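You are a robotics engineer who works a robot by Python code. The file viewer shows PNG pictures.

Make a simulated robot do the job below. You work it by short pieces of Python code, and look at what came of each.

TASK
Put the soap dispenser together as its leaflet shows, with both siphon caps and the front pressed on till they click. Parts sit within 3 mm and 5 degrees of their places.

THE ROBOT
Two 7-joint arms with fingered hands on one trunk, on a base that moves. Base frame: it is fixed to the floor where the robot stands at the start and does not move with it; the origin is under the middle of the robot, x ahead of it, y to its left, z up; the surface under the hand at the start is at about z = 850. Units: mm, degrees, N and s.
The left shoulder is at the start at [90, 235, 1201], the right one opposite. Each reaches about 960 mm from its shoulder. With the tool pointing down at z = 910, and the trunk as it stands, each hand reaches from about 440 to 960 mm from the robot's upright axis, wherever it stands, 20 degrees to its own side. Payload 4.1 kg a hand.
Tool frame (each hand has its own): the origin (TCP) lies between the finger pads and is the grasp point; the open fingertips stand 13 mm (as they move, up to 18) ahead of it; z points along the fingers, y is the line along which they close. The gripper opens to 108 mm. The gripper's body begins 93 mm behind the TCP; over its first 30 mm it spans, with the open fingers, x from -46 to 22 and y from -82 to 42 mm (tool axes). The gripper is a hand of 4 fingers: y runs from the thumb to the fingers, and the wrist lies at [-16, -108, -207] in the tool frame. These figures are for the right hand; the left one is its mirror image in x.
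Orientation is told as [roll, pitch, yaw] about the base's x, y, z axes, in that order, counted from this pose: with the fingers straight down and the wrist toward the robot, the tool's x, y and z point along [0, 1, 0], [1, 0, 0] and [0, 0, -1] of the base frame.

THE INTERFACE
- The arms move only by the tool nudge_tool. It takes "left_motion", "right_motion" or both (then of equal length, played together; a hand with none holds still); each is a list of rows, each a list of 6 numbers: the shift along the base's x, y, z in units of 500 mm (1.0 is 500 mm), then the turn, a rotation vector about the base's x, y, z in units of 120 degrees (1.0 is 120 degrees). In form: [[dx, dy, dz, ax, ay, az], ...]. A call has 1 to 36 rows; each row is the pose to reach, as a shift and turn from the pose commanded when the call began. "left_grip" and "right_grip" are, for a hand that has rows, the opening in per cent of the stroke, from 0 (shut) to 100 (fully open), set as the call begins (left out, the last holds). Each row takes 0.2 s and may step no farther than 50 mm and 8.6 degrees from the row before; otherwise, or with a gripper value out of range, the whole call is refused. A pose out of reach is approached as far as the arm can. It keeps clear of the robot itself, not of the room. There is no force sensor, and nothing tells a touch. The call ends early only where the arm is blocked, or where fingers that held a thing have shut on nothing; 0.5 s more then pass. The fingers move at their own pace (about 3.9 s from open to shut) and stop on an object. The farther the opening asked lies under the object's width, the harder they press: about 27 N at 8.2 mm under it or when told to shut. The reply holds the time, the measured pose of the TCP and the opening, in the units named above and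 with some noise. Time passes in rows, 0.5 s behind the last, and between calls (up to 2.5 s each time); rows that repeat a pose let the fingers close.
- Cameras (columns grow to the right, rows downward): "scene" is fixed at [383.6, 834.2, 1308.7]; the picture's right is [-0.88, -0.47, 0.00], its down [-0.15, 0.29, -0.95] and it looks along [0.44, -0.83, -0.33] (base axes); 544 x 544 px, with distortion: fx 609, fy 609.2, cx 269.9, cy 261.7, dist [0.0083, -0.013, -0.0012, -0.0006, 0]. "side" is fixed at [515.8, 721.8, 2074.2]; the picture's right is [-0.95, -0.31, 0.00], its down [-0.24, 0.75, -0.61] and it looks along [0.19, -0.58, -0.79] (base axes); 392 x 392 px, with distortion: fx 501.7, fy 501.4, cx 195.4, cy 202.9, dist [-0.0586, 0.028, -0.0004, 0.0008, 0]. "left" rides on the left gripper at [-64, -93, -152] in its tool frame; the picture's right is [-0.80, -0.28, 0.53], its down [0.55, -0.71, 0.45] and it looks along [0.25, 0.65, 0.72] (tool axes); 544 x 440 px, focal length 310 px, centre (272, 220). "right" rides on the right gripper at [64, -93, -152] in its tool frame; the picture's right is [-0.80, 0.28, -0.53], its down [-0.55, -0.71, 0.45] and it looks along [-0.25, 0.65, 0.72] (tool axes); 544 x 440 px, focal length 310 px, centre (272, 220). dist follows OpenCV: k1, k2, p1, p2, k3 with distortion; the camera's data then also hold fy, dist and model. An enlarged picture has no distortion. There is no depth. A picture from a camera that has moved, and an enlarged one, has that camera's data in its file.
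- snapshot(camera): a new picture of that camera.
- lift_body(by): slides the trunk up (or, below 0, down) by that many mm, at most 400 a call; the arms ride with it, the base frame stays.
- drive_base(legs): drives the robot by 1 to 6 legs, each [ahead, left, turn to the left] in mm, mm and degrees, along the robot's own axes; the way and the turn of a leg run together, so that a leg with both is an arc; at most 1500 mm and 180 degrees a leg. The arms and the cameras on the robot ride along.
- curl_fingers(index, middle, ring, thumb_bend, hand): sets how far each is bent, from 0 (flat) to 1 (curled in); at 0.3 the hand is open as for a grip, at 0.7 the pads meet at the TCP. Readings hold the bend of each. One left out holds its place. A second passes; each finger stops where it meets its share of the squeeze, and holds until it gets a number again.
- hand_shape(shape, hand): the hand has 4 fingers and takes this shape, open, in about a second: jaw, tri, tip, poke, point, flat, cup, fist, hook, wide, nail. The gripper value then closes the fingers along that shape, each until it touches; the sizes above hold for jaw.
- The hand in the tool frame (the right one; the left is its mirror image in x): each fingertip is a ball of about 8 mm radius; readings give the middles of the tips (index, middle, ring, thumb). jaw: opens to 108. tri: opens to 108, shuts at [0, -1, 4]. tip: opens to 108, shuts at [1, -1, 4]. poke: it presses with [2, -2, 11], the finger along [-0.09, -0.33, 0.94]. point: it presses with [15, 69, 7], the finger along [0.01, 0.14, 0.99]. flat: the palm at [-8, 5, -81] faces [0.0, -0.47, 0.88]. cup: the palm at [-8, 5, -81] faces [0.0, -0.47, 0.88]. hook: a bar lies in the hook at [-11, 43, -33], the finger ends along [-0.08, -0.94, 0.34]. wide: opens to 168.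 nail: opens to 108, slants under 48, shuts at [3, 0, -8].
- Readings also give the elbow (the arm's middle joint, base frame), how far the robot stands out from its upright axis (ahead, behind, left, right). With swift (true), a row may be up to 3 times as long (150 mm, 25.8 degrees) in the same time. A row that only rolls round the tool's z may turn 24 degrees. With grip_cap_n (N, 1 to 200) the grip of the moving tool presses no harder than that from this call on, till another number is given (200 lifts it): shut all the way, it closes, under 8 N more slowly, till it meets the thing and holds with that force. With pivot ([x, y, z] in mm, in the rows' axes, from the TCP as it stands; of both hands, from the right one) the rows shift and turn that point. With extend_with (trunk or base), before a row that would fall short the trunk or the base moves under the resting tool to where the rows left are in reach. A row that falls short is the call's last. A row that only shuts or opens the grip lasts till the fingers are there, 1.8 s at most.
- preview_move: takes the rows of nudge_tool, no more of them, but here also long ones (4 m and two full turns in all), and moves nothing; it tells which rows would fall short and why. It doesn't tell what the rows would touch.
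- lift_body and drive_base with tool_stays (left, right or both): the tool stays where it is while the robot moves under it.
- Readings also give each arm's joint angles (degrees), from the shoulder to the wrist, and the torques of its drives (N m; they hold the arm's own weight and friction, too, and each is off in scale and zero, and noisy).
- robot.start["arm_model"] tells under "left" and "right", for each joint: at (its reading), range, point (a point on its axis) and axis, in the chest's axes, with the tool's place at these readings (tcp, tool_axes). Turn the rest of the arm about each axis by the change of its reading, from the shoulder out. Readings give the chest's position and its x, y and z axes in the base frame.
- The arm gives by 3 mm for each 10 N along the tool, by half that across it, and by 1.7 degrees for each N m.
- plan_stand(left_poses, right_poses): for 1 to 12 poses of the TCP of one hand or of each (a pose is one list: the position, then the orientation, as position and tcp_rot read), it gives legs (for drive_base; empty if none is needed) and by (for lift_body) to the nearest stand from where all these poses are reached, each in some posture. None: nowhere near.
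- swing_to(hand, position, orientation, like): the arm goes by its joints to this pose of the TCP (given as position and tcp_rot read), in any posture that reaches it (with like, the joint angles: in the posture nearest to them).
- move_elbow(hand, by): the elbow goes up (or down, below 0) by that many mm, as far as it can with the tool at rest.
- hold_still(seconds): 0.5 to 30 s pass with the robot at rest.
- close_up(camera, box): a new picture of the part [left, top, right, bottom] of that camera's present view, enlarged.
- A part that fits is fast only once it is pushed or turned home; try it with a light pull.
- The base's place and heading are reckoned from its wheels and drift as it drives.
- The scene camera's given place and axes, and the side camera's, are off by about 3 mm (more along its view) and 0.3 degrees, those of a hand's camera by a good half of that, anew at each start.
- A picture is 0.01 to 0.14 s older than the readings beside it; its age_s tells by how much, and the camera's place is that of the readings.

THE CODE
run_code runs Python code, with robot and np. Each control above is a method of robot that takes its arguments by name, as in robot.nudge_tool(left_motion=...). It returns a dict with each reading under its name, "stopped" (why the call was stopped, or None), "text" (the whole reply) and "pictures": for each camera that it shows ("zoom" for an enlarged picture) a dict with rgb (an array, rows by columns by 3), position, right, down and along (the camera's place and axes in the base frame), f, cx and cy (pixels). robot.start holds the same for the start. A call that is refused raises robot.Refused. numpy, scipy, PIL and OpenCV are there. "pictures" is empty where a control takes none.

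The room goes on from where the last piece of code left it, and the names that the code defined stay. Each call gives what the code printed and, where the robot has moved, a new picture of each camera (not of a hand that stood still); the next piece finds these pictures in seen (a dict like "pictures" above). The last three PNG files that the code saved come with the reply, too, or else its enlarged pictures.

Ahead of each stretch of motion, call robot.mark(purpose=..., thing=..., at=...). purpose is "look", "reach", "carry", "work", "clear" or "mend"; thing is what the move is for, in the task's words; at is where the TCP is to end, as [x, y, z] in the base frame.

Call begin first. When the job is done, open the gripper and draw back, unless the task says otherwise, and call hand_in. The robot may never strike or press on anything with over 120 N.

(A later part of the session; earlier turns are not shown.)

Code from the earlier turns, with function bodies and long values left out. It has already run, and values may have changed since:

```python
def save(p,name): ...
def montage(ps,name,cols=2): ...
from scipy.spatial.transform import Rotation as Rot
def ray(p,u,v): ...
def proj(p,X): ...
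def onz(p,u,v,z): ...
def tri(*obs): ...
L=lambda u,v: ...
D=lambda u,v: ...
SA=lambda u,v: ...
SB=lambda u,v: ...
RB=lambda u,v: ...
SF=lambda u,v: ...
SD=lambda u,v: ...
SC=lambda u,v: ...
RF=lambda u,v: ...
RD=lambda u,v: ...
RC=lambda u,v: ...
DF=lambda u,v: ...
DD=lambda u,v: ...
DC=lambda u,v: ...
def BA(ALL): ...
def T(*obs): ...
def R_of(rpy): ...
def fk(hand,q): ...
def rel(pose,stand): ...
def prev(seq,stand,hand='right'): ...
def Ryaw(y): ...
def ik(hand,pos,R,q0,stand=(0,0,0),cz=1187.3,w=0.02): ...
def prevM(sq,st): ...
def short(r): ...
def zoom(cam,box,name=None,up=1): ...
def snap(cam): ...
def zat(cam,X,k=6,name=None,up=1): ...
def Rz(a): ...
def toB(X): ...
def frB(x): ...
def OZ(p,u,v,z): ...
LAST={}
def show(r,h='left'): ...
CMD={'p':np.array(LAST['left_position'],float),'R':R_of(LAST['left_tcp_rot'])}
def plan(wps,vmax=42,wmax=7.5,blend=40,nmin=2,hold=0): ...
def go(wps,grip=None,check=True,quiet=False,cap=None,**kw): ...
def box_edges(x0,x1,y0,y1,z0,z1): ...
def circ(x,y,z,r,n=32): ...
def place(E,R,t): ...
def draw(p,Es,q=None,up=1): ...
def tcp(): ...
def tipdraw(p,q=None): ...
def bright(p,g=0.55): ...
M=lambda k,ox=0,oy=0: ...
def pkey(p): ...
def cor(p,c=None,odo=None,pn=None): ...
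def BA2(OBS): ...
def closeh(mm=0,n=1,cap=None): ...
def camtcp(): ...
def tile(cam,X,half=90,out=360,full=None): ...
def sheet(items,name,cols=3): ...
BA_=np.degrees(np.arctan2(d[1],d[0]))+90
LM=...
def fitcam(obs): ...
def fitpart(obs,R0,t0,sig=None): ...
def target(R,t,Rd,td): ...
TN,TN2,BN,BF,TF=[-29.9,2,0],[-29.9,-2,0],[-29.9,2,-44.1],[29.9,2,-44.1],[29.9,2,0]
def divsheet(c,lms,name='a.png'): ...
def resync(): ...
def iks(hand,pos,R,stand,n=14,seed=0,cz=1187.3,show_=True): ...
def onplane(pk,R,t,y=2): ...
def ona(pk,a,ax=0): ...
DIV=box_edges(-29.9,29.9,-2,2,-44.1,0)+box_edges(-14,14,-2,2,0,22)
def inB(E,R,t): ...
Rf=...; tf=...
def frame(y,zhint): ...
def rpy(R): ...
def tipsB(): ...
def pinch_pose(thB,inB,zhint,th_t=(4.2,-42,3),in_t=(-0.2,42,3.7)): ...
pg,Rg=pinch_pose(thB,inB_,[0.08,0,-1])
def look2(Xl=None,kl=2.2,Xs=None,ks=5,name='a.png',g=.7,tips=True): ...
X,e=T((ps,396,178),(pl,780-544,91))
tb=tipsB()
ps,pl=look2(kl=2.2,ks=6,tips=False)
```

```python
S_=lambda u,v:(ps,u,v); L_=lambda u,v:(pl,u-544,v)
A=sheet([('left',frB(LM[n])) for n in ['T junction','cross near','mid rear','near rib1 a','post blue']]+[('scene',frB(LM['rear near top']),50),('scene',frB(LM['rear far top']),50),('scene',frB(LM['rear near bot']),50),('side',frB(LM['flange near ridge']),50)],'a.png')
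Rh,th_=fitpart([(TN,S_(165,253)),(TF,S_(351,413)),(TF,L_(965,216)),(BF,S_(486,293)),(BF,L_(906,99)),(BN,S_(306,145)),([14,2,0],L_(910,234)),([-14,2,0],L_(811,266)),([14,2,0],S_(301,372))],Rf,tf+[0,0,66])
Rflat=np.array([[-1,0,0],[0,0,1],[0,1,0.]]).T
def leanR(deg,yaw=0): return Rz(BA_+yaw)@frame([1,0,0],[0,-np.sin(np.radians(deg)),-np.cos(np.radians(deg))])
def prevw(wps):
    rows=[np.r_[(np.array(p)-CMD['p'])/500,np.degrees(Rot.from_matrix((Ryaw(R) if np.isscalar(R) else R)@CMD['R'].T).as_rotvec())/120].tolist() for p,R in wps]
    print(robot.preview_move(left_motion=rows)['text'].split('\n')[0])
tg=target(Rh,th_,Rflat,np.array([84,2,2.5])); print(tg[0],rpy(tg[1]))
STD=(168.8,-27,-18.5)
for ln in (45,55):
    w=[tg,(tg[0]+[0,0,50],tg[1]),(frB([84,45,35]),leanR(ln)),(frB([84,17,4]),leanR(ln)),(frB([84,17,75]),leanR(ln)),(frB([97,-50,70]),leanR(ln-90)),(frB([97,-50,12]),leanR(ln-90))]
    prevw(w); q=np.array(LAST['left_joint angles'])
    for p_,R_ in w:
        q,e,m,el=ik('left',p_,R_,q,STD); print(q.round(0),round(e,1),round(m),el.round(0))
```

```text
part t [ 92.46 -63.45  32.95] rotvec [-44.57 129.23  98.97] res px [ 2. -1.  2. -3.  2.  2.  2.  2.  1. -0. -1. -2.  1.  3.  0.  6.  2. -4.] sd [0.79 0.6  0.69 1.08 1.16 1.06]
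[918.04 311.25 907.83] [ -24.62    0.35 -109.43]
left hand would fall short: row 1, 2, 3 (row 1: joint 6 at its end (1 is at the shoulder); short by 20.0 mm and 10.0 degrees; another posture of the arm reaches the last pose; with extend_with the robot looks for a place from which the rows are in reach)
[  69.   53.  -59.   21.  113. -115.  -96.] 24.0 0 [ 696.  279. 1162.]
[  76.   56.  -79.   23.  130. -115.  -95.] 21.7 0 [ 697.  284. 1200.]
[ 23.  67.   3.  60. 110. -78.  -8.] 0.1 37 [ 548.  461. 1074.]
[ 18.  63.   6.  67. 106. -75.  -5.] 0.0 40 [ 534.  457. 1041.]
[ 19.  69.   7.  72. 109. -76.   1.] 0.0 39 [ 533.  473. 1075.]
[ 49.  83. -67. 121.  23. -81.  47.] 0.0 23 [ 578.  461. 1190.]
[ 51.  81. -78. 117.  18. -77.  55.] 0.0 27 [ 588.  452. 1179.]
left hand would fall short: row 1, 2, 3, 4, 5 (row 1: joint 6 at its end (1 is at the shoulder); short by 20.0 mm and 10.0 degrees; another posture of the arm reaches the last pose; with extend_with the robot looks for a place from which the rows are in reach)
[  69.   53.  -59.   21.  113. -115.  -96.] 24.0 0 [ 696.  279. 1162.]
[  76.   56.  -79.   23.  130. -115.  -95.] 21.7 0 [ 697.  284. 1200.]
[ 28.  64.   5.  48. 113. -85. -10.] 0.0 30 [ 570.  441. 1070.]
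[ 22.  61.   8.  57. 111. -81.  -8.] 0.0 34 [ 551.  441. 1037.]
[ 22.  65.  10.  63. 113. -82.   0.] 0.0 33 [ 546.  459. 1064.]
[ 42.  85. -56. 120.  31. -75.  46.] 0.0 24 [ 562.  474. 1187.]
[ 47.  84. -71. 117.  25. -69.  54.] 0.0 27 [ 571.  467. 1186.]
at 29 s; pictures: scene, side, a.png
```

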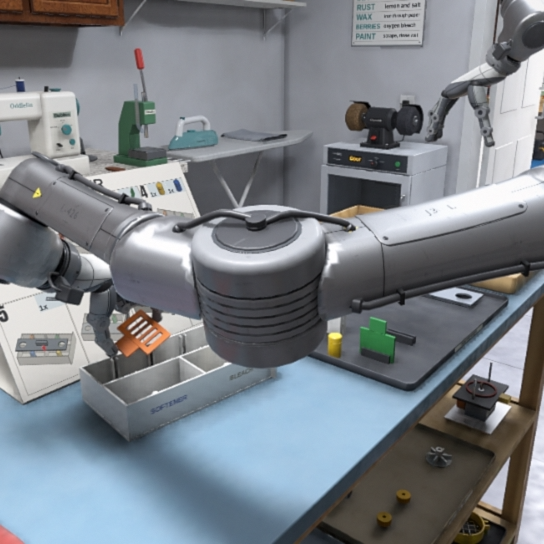

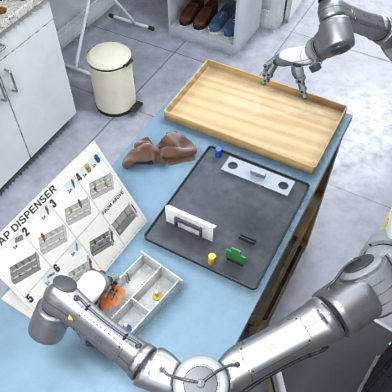

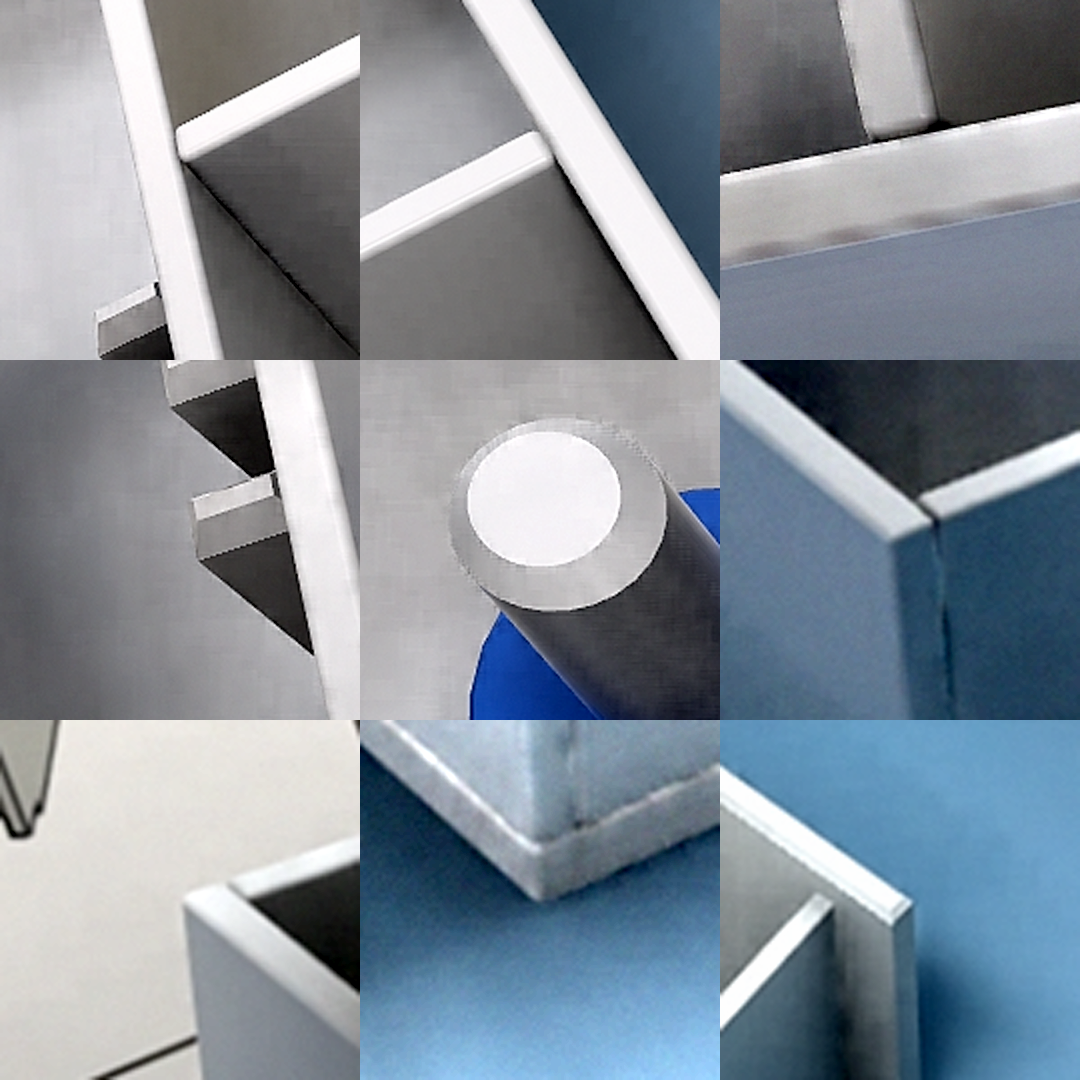

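```python
fitcam([('T junction',A(182,146)),('cross near',A(546,142)),('mid rear',A(905,130)),('near rib1 a',A(192,499)),('post blue',A(544,499))])
Rh,th_=fitpart([(TN,S_(165,253)),(TF,S_(351,413)),(TF,L_(965,216)),(BF,S_(486,293)),(BF,L_(906,99)),(BN,S_(306,145)),([14,2,0],L_(910,234)),([-14,2,0],L_(811,266)),([14,2,0],S_(301,372))],Rf,tf+[0,0,66])
print((tipsB()-th_)@Rh)
for yw,c in ((45,[0,0,2.5]),(30,[4,1,2.5]),(25,[42,2,2.5])):
    c=np.array(c,float); u=Rz(yw)@np.array([0,1,0.]); up=np.array([0,0,1.])
    tg=target(Rh,th_,Rz(yw)@Rflat,c); print(yw,tg[0],rpy(tg[1])); ln=52
    w=[(tg[0]+[0,0,25],tg[1]),tg,(tg[0]+[0,0,40],tg[1]),(frB(c+40*u+30*up),leanR(ln,yw)),(frB(c+15*u+2*up),leanR(ln,yw)),(frB(c+15*u+70*up),leanR(ln,yw)),(frB([97,-50,70]),leanR(ln-90)),(frB([97,-50,12]),leanR(ln-90))]
    prevw(w); q=np.array(LAST['left_joint angles'])
    for p_,R_ in w:
        q,e,m,el=ik('left',p_,R_,q,STD); print(q.round(0),round(e,1),round(m),el.round(0))
```

```text
cam fix [-0.12  1.82  0.23 -0.06 -0.01  0.01] res px [ 1.  0. -1.  1.  1. -0. -8. -0.  2. -0.]
part t [ 94.18 -63.93  31.58] rotvec [-44.72 129.37  97.53] res px [ 1.  1.  0.  0. -0. -1.  0.  4. -0. -3. -2. -1. -1.  0. -1.  1.  0. -2.] sd [0.8  0.61 0.69 1.11 1.19 1.09]
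[[ -6.19   2.14 -52.93]
 [-42.26  57.14 -10.17]
 [-60.58  55.33  -6.6 ]
 [ -9.38   3.14  28.99]]
45 [846.11 343.72 909.7 ] [-25.15   1.31 -64.26]
every row is in reach
[ 30.  79. -22.  72. 123. -87. -42.] 0.0 28 [ 551.  479. 1146.]
[ 28.  77. -22.  71. 122. -86. -44.] 0.0 29 [ 552.  476. 1132.]
[ 30.  80. -22.  72. 124. -88. -41.] 0.0 27 [ 551.  480. 1155.]
[-65.  99.  31. 110. 145.   6.  16.] 0.3 1 [ 391.  544. 1274.]
[-60. 119.   6. 113. 122.  33.  51.] 0.2 6 [ 489.  486. 1323.]
[ -4. 120. -41. 120. 123.  24.  50.] 0.0 24 [ 446.  492. 1362.]
[-60. 141.  24. 114.  32. -49.  81.] 0.1 6 [ 578.  369. 1374.]
[-66. 147.  19. 111.  23. -46.  94.] 5.4 0 [ 603.  342. 1358.]
30 [847.98 340.7  909.7 ] [-25.15   1.31 -79.26]
every row is in reach
[ 46.  79. -44.  63. 129. -95. -58.] 0.0 20 [ 591.  449. 1174.]
[ 44.  77. -43.  61. 128. -94. -59.] 0.0 21 [ 593.  446. 1159.]
[ 48.  80. -44.  63. 130. -95. -57.] 0.0 20 [ 590.  450. 1182.]
[-16.  55.  33. 104.  89. -57.  32.] 0.1 40 [360. 499. 984.]
[-12.  48.  31. 105.  82. -59.  33.] 0.0 39 [367. 471. 946.]
[-13.  54.  35. 109.  84. -61.  40.] 0.0 35 [374. 494. 980.]
[ 40.  83. -53. 120.  28. -78.  44.] 0.0 24 [ 565.  471. 1172.]
[ 48.  83. -73. 117.  22. -71.  55.] 0.0 27 [ 576.  463. 1184.]
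25 [883.21 328.13 909.7 ] [-25.15   1.31 -84.26]
every row is in reach
[  60.   71.  -57.   46.  129. -101.  -67.] 0.0 14 [ 641.  393. 1180.]
[  58.   69.  -56.   44.  128. -100.  -69.] 0.0 15 [ 643.  388. 1165.]
[  61.   72.  -58.   47.  130. -101.  -66.] 0.0 14 [ 639.  395. 1189.]
[-12.  68.  20.  94. 105. -48.  23.] 0.0 50 [ 404.  524. 1052.]
[ -5.  53.  25.  96.  88. -59.  26.] 0.0 48 [413. 476. 969.]
[ -6.  59.  28. 100.  90. -60.  33.] 0.0 44 [ 418.  496. 1002.]
[ 39.  82. -52. 120.  28. -79.  43.] 0.0 24 [ 564.  471. 1168.]
[ 48.  83. -73. 117.  22. -71.  55.] 0.0 27 [ 576.  463. 1184.]
at 29 s; pictures: scene, side
```

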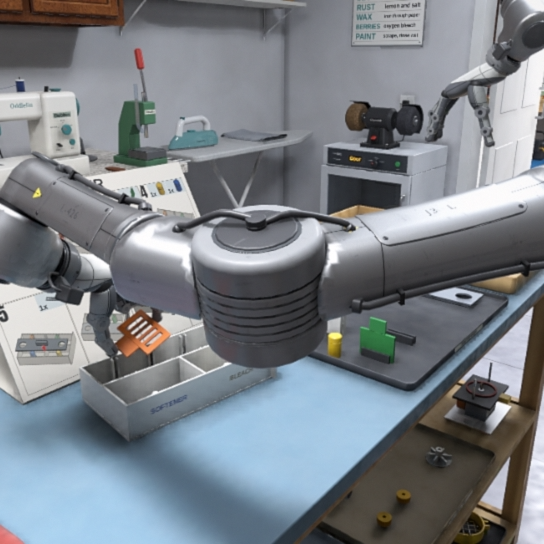

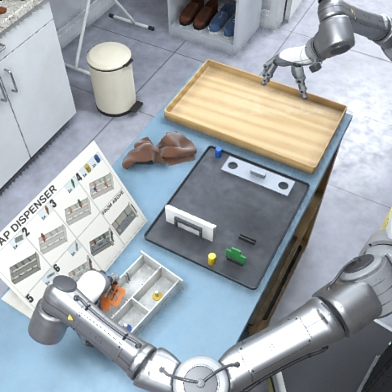

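```python
yw=30; c=np.array([5,0,2.]); Rl=Rz(yw)@Rflat
tg=target(Rh,th_,Rl,c)
robot.mark(purpose='mend',thing='orange divider',at=tg[0].tolist())
r=go([(tg[0]+[0,0,26],tg[1]),tg],vmax=12,wmax=4.5,blend=12); camtcp(); print(tipsB())
ps=zat('scene',frB(c),6); pl=zat('left',tcp()[0],2.2); pd=zat('side',frB(c),6)
montage([draw(bright(p,.7),[inB(DIV,Rl,c)]) for p in (ps,pl,pd)],'a.png')
```

```text
13 rows; cmd [848.58 339.42 909.2 ]
t 32.0 stopped None
  position [849.1, 341.0, 908.8]
  tcp_rot [-25.2, 1.5, -79.3]
  opening 67.2
  bend [0.46, 0.98, 1.0, 0.43]
  fingertips [[1.3, 40.2, 3.8], [9.7, -2.8, -60.4], [27.1, -6.2, -66.5], [3.5, -41.0, 3.1]]
  joint angles [42.8, 77.2, -40.5, 63.5, 127.1, -93.3, -58.2]
  joint torques [16.23, 17.72, 6.35, 0.15, 0.33, -0.42, -0.15]
  elbow [590.2, 450.4, 1151.0]
  chest [175.5, -28.3, 1184.9] robot [168.8, -27.0, -18.5]
read-cmd [ 0.52  1.58 -0.4 ] cam-cmd [-0.6  -0.76  0.42]
[[ 36.43 -39.44   3.36]
 [ 45.59  14.08  58.99]
 [ 59.67  26.32  57.19]
 [ -2.61  31.78   5.19]]
at 32 s; pictures: scene, left, side, a.png
```

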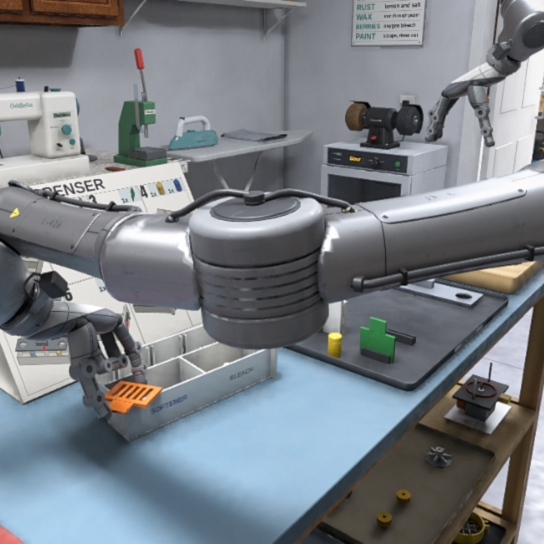

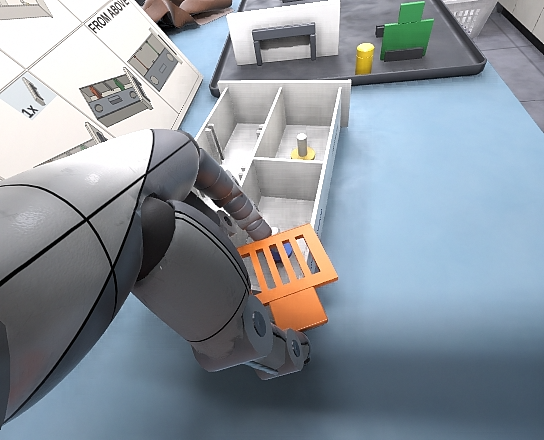

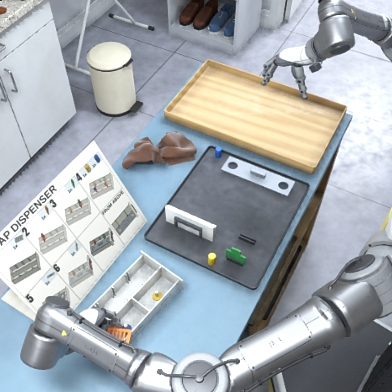

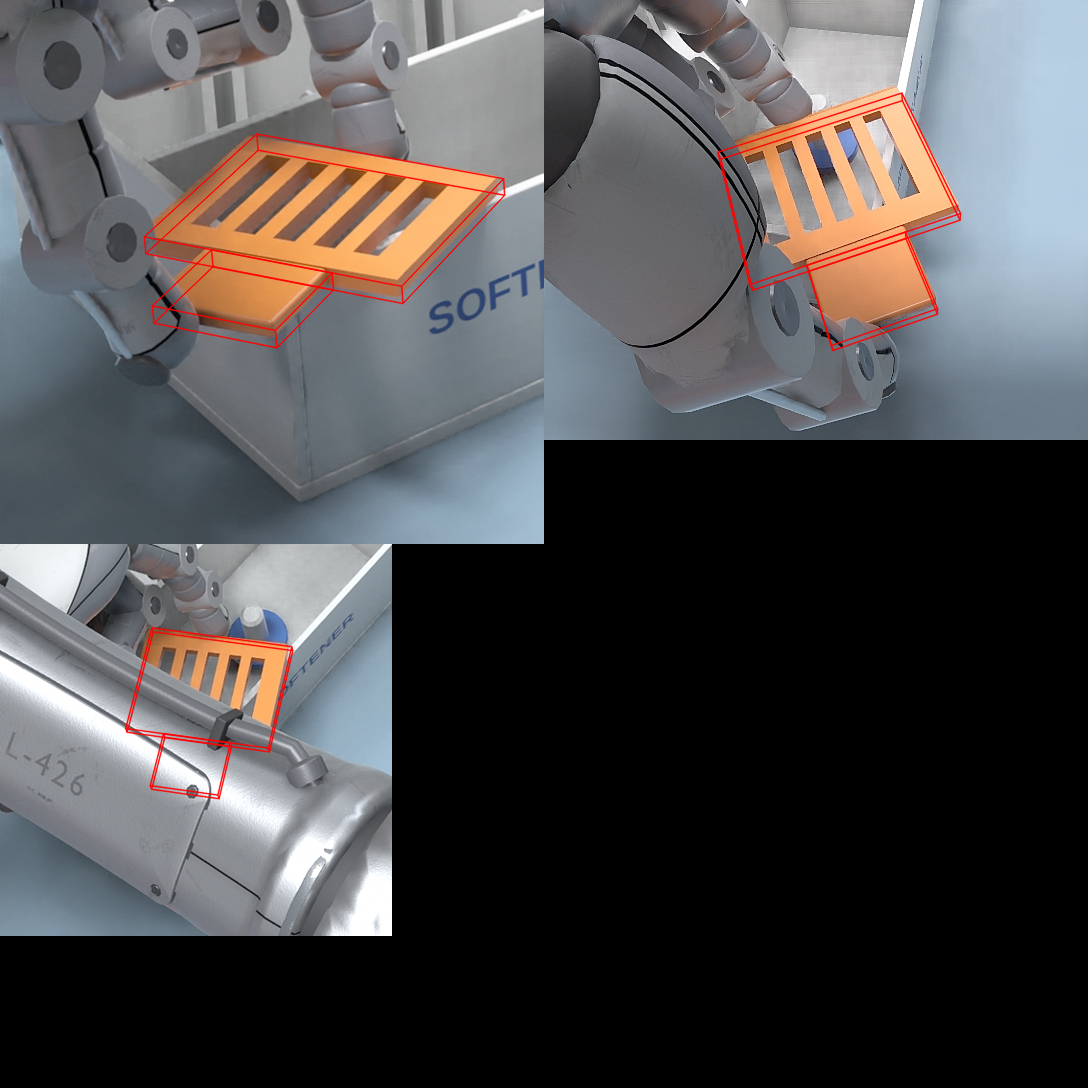

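```python
r=go([(CMD['p']+[0,0,-1],CMD['R'])],grip=80,nmin=2,quiet=True); print(LAST['left_opening'])
u=Rz(yw)@np.array([0,1,0.]); up=np.array([0,0,1.]); Rq=leanR(52,yw)
pq=frB(c+13*u)-Rq@np.array([1,0,3.5])
robot.mark(purpose='mend',thing='orange divider',at=pq.tolist())
r=go([(CMD['p']+[4,3,42],CMD['R']),(pq+Rz(BA_)@(30*u)+[0,0,42],Rq),(pq-26*Rq[:,2],Rq)],vmax=25,blend=[15,12]); camtcp(); print(tipsB())
ps=zat('scene',frB(c),6); pl=zat('left',frB(c),2.5); pd=zat('side',frB(c),6)
montage([bright(p,.8) for p in (ps,pl,pd)],'a.png')
```

```text
79.5
17 rows; cmd [833.36 384.29 921.34]
t 37.4 stopped None
  position [832.2, 385.1, 922.4]
  tcp_rot [-51.8, 0.2, 10.2]
  opening 79.6
  bend [0.4, 0.93, 0.95, 0.4]
  fingertips [[0.6, 47.1, 3.7], [9.8, -3.4, -50.8], [27.4, -8.0, -60.2], [4.9, -47.1, 3.0]]
  joint angles [-33.1, 92.6, 10.3, 95.9, 156.4, -20.5, -8.0]
  joint torques [4.75, 17.59, 7.97, -0.55, 0.35, 0.2, -0.18]
  elbow [401.4, 553.5, 1214.1]
  chest [174.8, -27.3, 1187.8] robot [168.8, -27.0, -18.5]
read-cmd [-1.16  0.81  1.06] cam-cmd [-1.86 -0.46 -1.02]
[[ 27.93  52.46  19.08]
 [-39.94  69.46  45.73]
 [-53.05  83.    37.73]
 [-55.38   8.36  16.47]]
at 37 s; pictures: scene, left, side, a.png
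```

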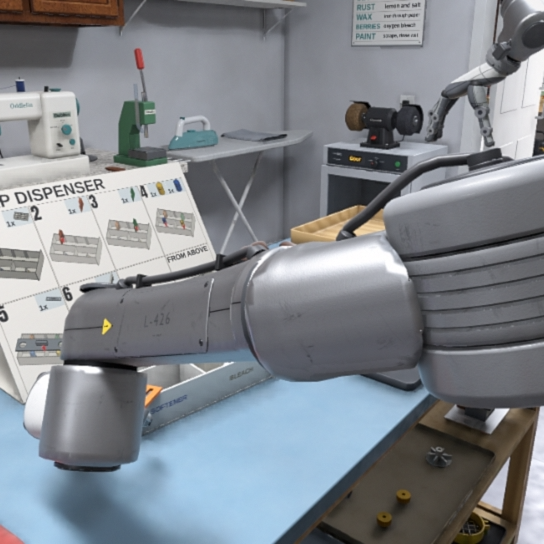

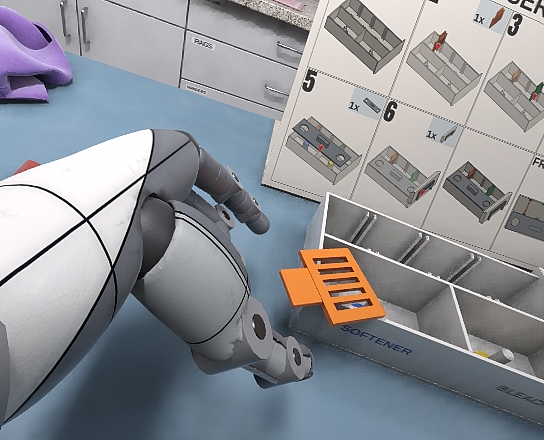

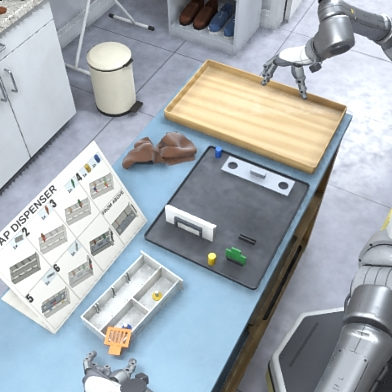

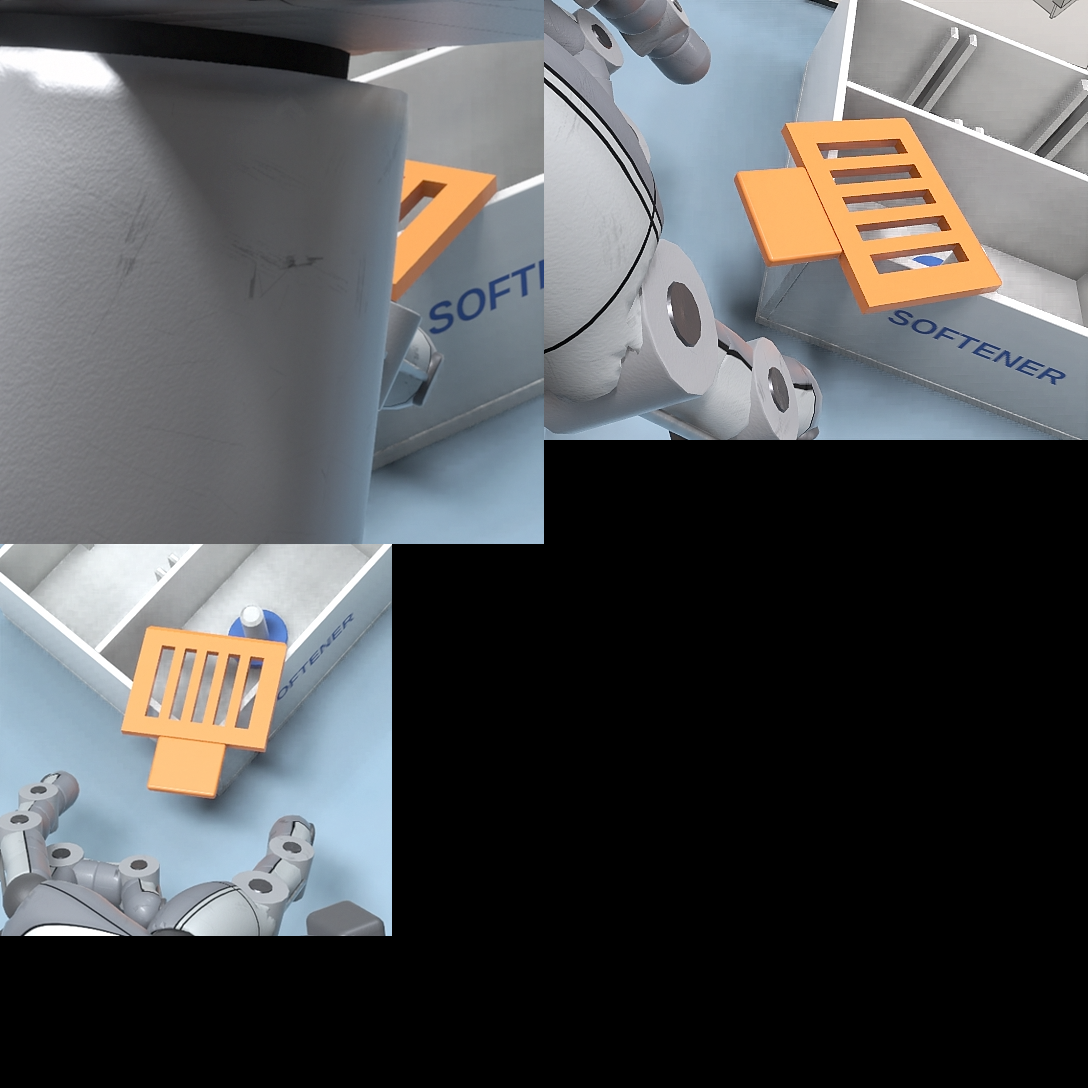

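```python
D_=lambda u,v:(pd,u,v-544)
Rp,tp=fitpart([(TN,L_(786,123)),(TF,L_(868,306)),(BF,L_(997,286)),(BN,L_(903,118)),(TN,D_(121,731)),(TF,D_(265,747)),(BN,D_(147,629)),(BF,D_(287,645)),(BF,S_(497,174))],Rl,c,sig=[10,10,.1,.1,.1,10])
thB=Rp@np.array([14+9,0,13])+tp; inB_=Rp@np.array([-14-7.5,0,13])+tp
zh=-np.sin(np.radians(52))*Rp[:,2]-np.cos(np.radians(52))*up
pq,Rq=pinch_pose(thB,inB_,zh,th_t=(1.5,-22,4),in_t=(0,22,4.5)); pq=pq-np.array([-1.2,0,.7]); print(pq,rpy(Rq))
r=go([(pq-6*Rq[:,2],Rq),(pq,Rq)],grip=38,vmax=4,blend=2,hold=1); camtcp(); print((tipsB()-tp)@Rp)
pl=zat('left',tcp()[0],4); pd=zat('side',tcp()[0],10)
montage([draw(dict(p,**tipdraw(bright(p,.8))),[inB(DIV,Rp,tp)]) for p in (pl,pd)]+[pl,pd],'a.png')
```

```text
part t [7.51 0.03 2.02] rotvec [  30.02 -110.1  -110.09] res px [-4.  2. -3.  3. -0.  1. -3.  2.  0. -5. -1. -3. -0. -4. -0. -2. -1. -1.] sd [0.47 0.34 0.1  0.1  0.1  0.58]
[839.58 363.89 904.92] [-51.99   1.14  12.57]
10 rows; cmd [839.58 363.89 904.92]
t 39.5 stopped None
  position [840.1, 364.1, 905.2]
  tcp_rot [-51.9, 1.1, 12.7]
  opening 39.3
  bend [0.55, 0.93, 0.95, 0.56]
  fingertips [[-1.8, 27.1, 3.7], [9.8, -3.4, -50.8], [27.4, -8.0, -60.2], [1.4, -26.4, 2.5]]
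  joint angles [-28.3, 91.0, 4.6, 101.7, 139.5, -13.1, 9.0]
  joint torques [5.16, 17.68, 8.02, -0.17, 0.01, 0.47, -0.19]
  elbow [403.9, 551.3, 1196.8]
  chest [175.0, -27.4, 1187.4] robot [168.8, -27.0, -18.5]
read-cmd [0.52 0.21 0.28] cam-cmd [ 0.35 -0.77 -0.18]
[[-28.15   1.4   12.63]
 [  3.47  26.49  61.68]
 [  8.81  18.53  79.77]
 [ 25.44   0.65  13.82]]
at 40 s; pictures: scene, left, side, a.png
```

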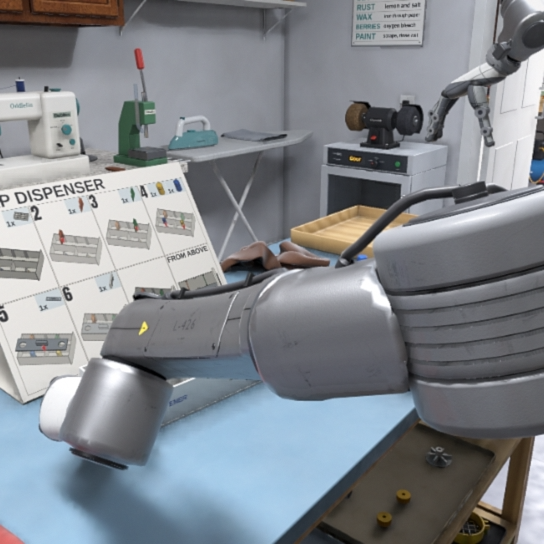

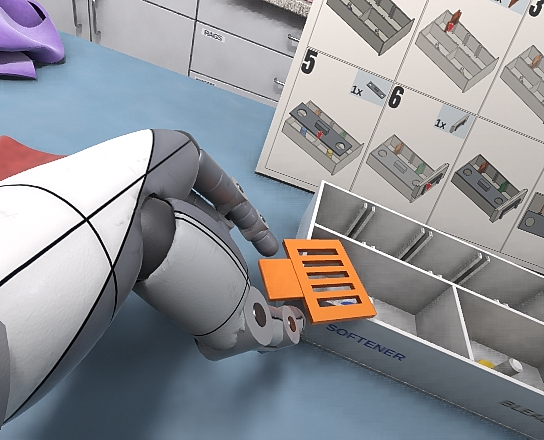

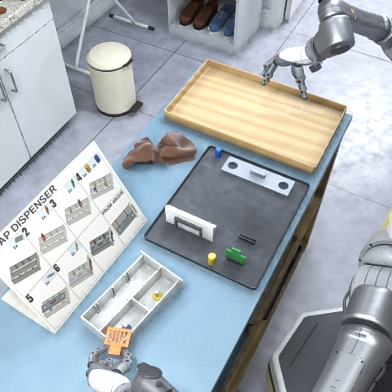

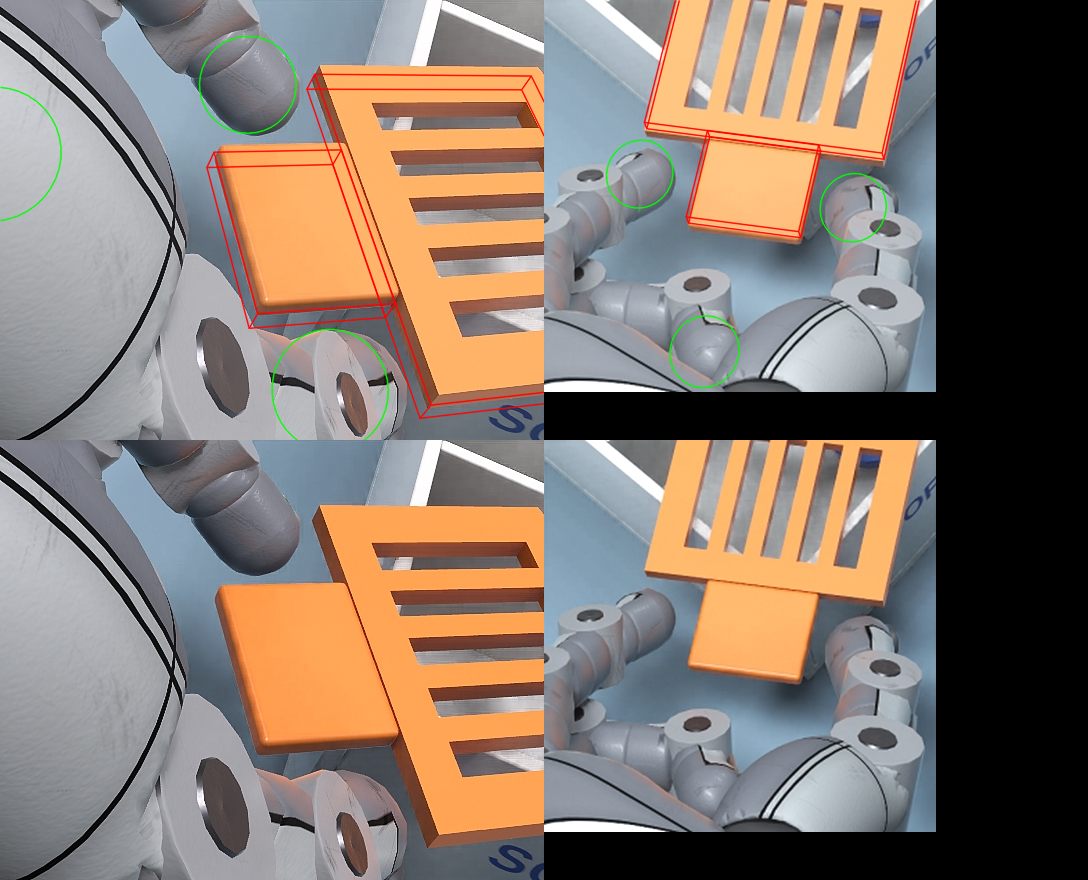

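```python
L_=lambda u,v:(pl,u,v-440); D_=lambda u,v:(pd,u-544,v-440)
pts={'TN':(L_(320,506),D_(645,571)),'TF':(L_(437,835),D_(885,600)),'tab far':(L_(222,585),D_(688,662)),'tab near':(L_(263,743),D_(803,678)),'index':(L_(255,531),D_(647,615)),'thumb':(L_(352,826),D_(861,650))}
for k,o in pts.items():
    X,e=T(*o); print(k,(toB(X)-tp)@Rp,e)
```

```text
TN [-27.59   7.09   2.83] [1.2, 1.2]
TF [33.19 12.89  5.52] [0.2, 0.2]
tab far [-12.03   6.49  23.63] [1.1, 1.1]
tab near [17.53 11.69 26.14] [0.7, 0.7]
index [-25.83   2.49  12.74] [0.4, 0.4]
thumb [30.42 12.89 17.82] [1.0, 1.0]
at 40 s; pictures: none, as the robot has not moved
```

```python
r=closeh(0,cap=4); print((tipsB()-tp)@Rp)
p1=zat('left',tcp()[0],3)
assert 23<LAST['left_opening']<32
r=go([(CMD['p']+[0,0,45],CMD['R'])],vmax=12); camtcp()
montage([p1,zat('left',tcp()[0],3),zat('side',tcp()[0],6),zat('scene',tcp()[0],5)],'a.png')
```

```text
t 41.0 stopped None
  position [840.2, 364.3, 905.3]
  tcp_rot [-51.9, 1.1, 12.7]
  opening 23.3
  bend [0.6, 0.96, 0.98, 0.62]
  fingertips [[-1.7, 19.0, 3.8], [9.0, -3.2, -55.5], [27.3, -7.9, -65.4], [1.4, -19.8, 3.7]]
  joint angles [-28.3, 91.0, 4.6, 101.7, 139.6, -13.1, 9.0]
  joint torques [5.35, 17.81, 7.82, -0.16, -0.06, 0.41, -0.17]
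  elbow [405.0, 551.3, 1198.2]
  chest [174.9, -27.4, 1187.4] robot [168.8, -27.0, -18.5]
[[-20.19   1.52  12.53]
 [  3.17  30.11  65.07]
 [  8.64  21.91  83.98]
 [ 18.7   -0.11  13.26]]
6 rows; cmd [839.58 363.89 949.92]
t 42.5 stopped None
  position [839.5, 362.9, 949.6]
  tcp_rot [-51.9, 1.1, 12.6]
  opening 23.1
  bend [0.6, 0.97, 0.99, 0.61]
  fingertips [[0.0, 19.6, 4.3], [9.0, -2.4, -57.8], [26.7, -6.4, -66.6], [1.2, -21.7, 2.8]]
  joint angles [-40.0, 94.4, 18.3, 104.4, 137.6, -13.6, 15.4]
  joint torques [5.89, 14.44, 7.52, -0.92, -0.18, 0.41, -0.19]
  elbow [394.7, 551.5, 1229.5]
  chest [174.8, -28.0, 1186.9] robot [168.8, -27.0, -18.5]
read-cmd [-0.08 -0.99 -0.32] cam-cmd [ 0.45 -3.06  0.02]
at 43 s; pictures: scene, left, side, a.png
```

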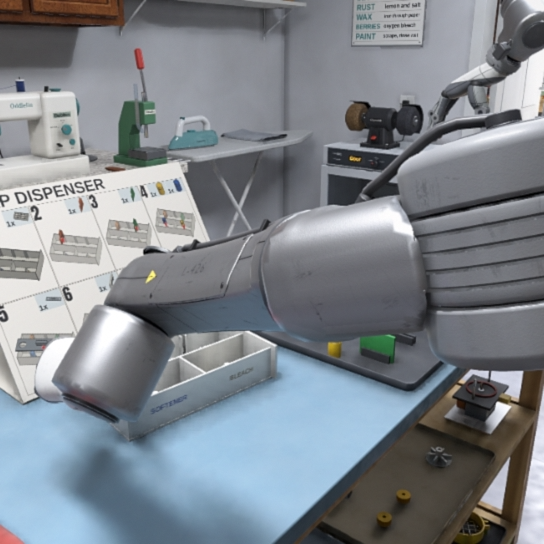

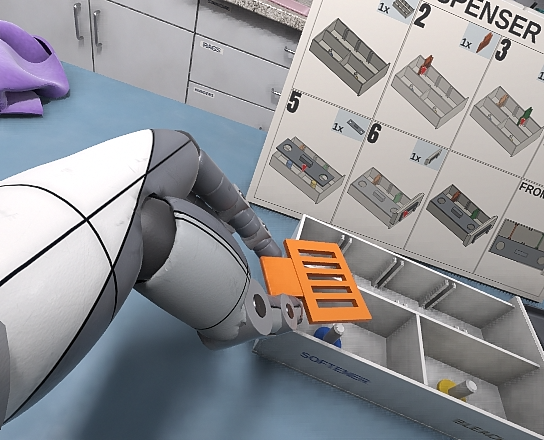

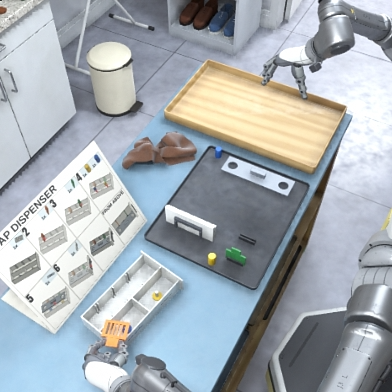

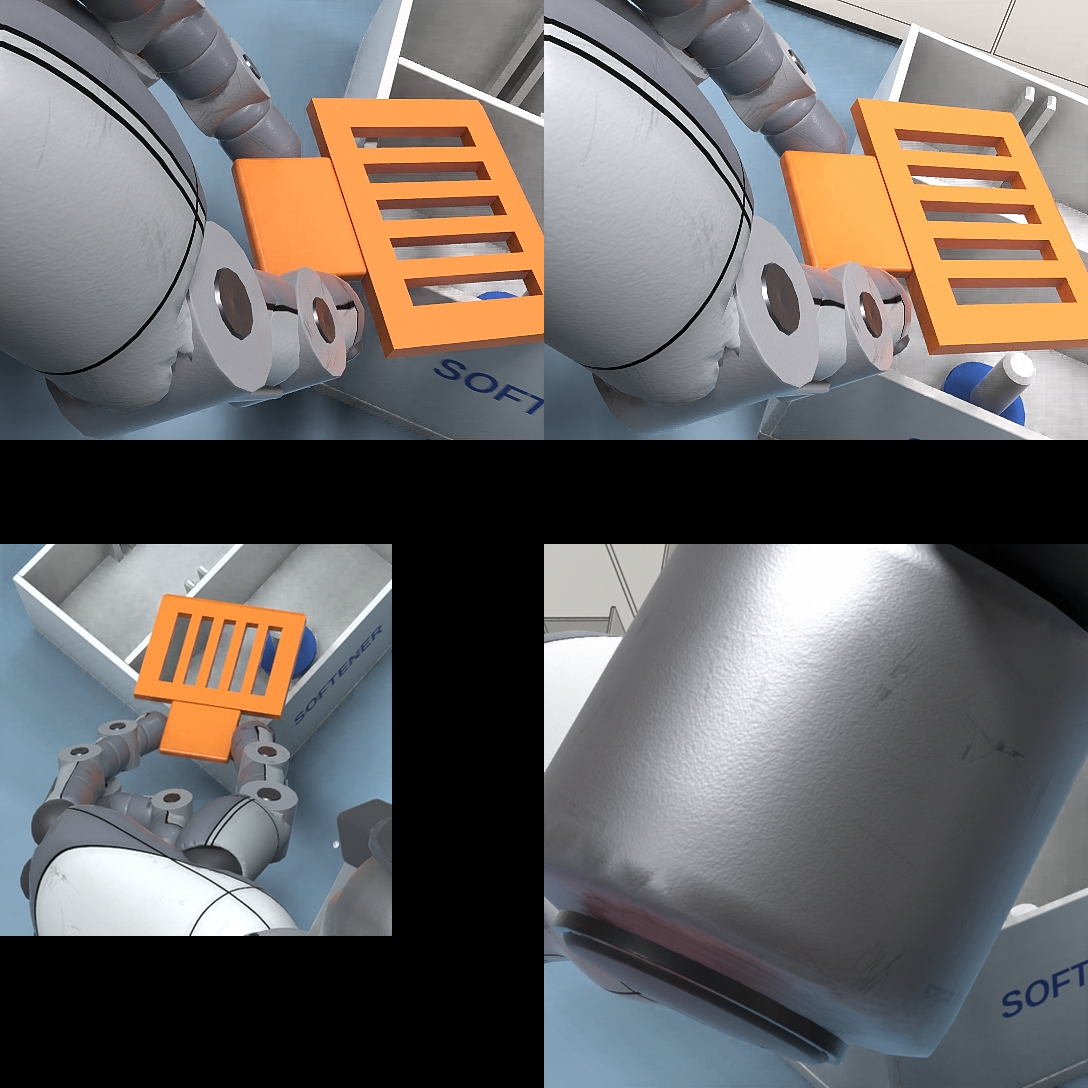

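```python
def Rx(a): return Rot.from_euler('x',a,degrees=True).as_matrix()
Rn=Rp@Rx(7); tn=tp+[0,0,44.5]+Rp@np.array([0,0,13.])-Rn@np.array([0,0,13.]); print(Rn@np.array([0,0,-46])+tn)
Rup=Rz(180)
tg=target(Rn,tn,Rup,np.array([97,-50.3,57])); print(tg[0],rpy(tg[1]))
prevw([(tg[0]+[0,0,15],tg[1]),tg,(tg[0]-[0,0,60],tg[1])])
robot.mark(purpose='carry',thing='orange divider',at=(tg[0]-[0,0,60]).tolist())
r=go([(tg[0]+[0,0,15],tg[1]),tg],vmax=15,wmax=6.5,blend=7); camtcp(); print(tipsB())
cc=frB([97,-50,30])
pl=zat('left',cc,2.5); ps=zat('scene',cc,6); pd=zat('side',cc,6)
montage([pl,ps,pd],'a.png')
```

```text
[ 30.63 -39.23  53.71]
[908.77 267.69 972.67] [ 44.97  -1.84 -18.72]
every row is in reach
19 rows; cmd [908.77 267.69 972.67]
t 47.4 stopped None
  position [907.8, 267.5, 971.0]
  tcp_rot [45.1, -1.9, -18.7]
  opening 22.9
  bend [0.6, 0.97, 0.99, 0.62]
  fingertips [[0.0, 19.6, 4.3], [9.0, -2.4, -57.8], [26.7, -6.4, -66.6], [1.2, -21.7, 2.8]]
  joint angles [34.2, 76.1, -46.9, 120.5, 17.9, -87.4, 39.7]
  joint torques [13.71, 14.2, 7.89, 1.37, -1.39, -0.24, -0.03]
  elbow [569.2, 460.9, 1125.2]
  chest [176.1, -28.5, 1186.0] robot [168.7, -27.0, -18.5]
read-cmd [-0.97 -0.19 -1.67] cam-cmd [-0.47 -0.81 -1.62]
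[[116.19 -50.74  68.22]
 [ 93.17 -88.76 117.68]
 [ 88.44 -82.58 136.28]
 [ 74.86 -51.64  68.76]]
at 47 s; pictures: scene, left, side, a.png
```

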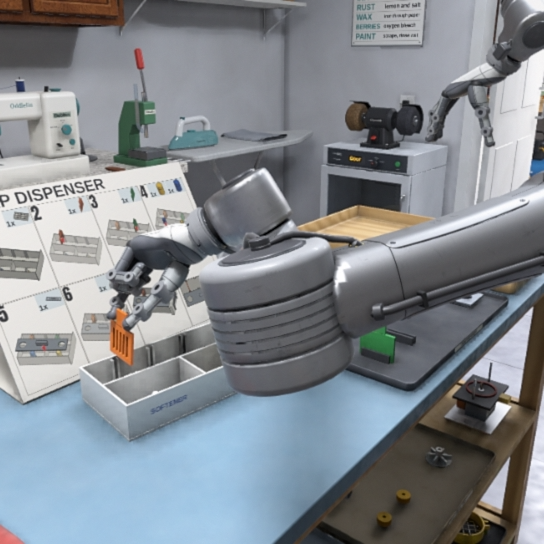

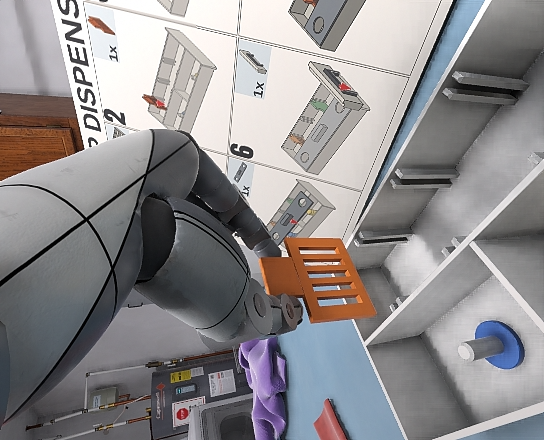

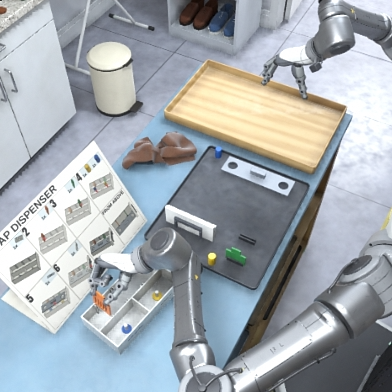

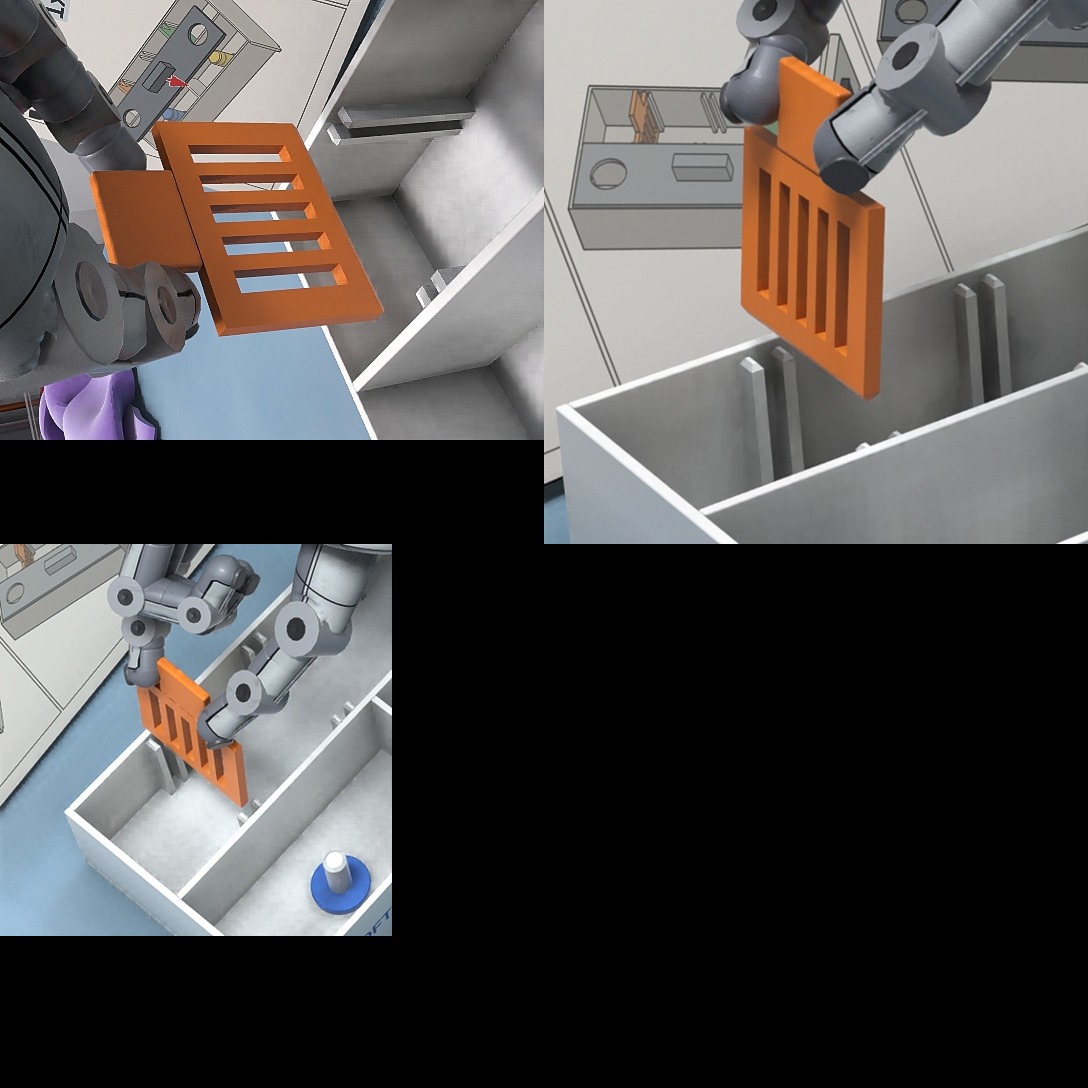

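```python
c=np.array([96,-51,55.5]); TF2,BN2,BF2=[29.9,-2,0],[-29.9,-2,-44.1],[29.9,-2,-44.1]
A=sheet([('left',frB(c+TN2)),('left',frB(c+BN2)),('left',frB(c+BF2)),('left',frB(c+TF2)),('scene',frB(c+TN),50),('scene',frB(c+BN),50),('scene',frB(c+BF),50),('scene',frB([69,-50.3,0]),50),('scene',frB([125,-50.3,0]),50)],'a.png')
Bq=sheet([('left',frB(LM[n])) for n in ['T junction','mid rear','post blue']]+[('left',frB([70,-50.3,-2])),('left',frB([124,-50.3,-2])),('left',frB([124,-165.6,-2]))],'b.png')
```

```text
at 47 s; pictures: a.png, b.png
```

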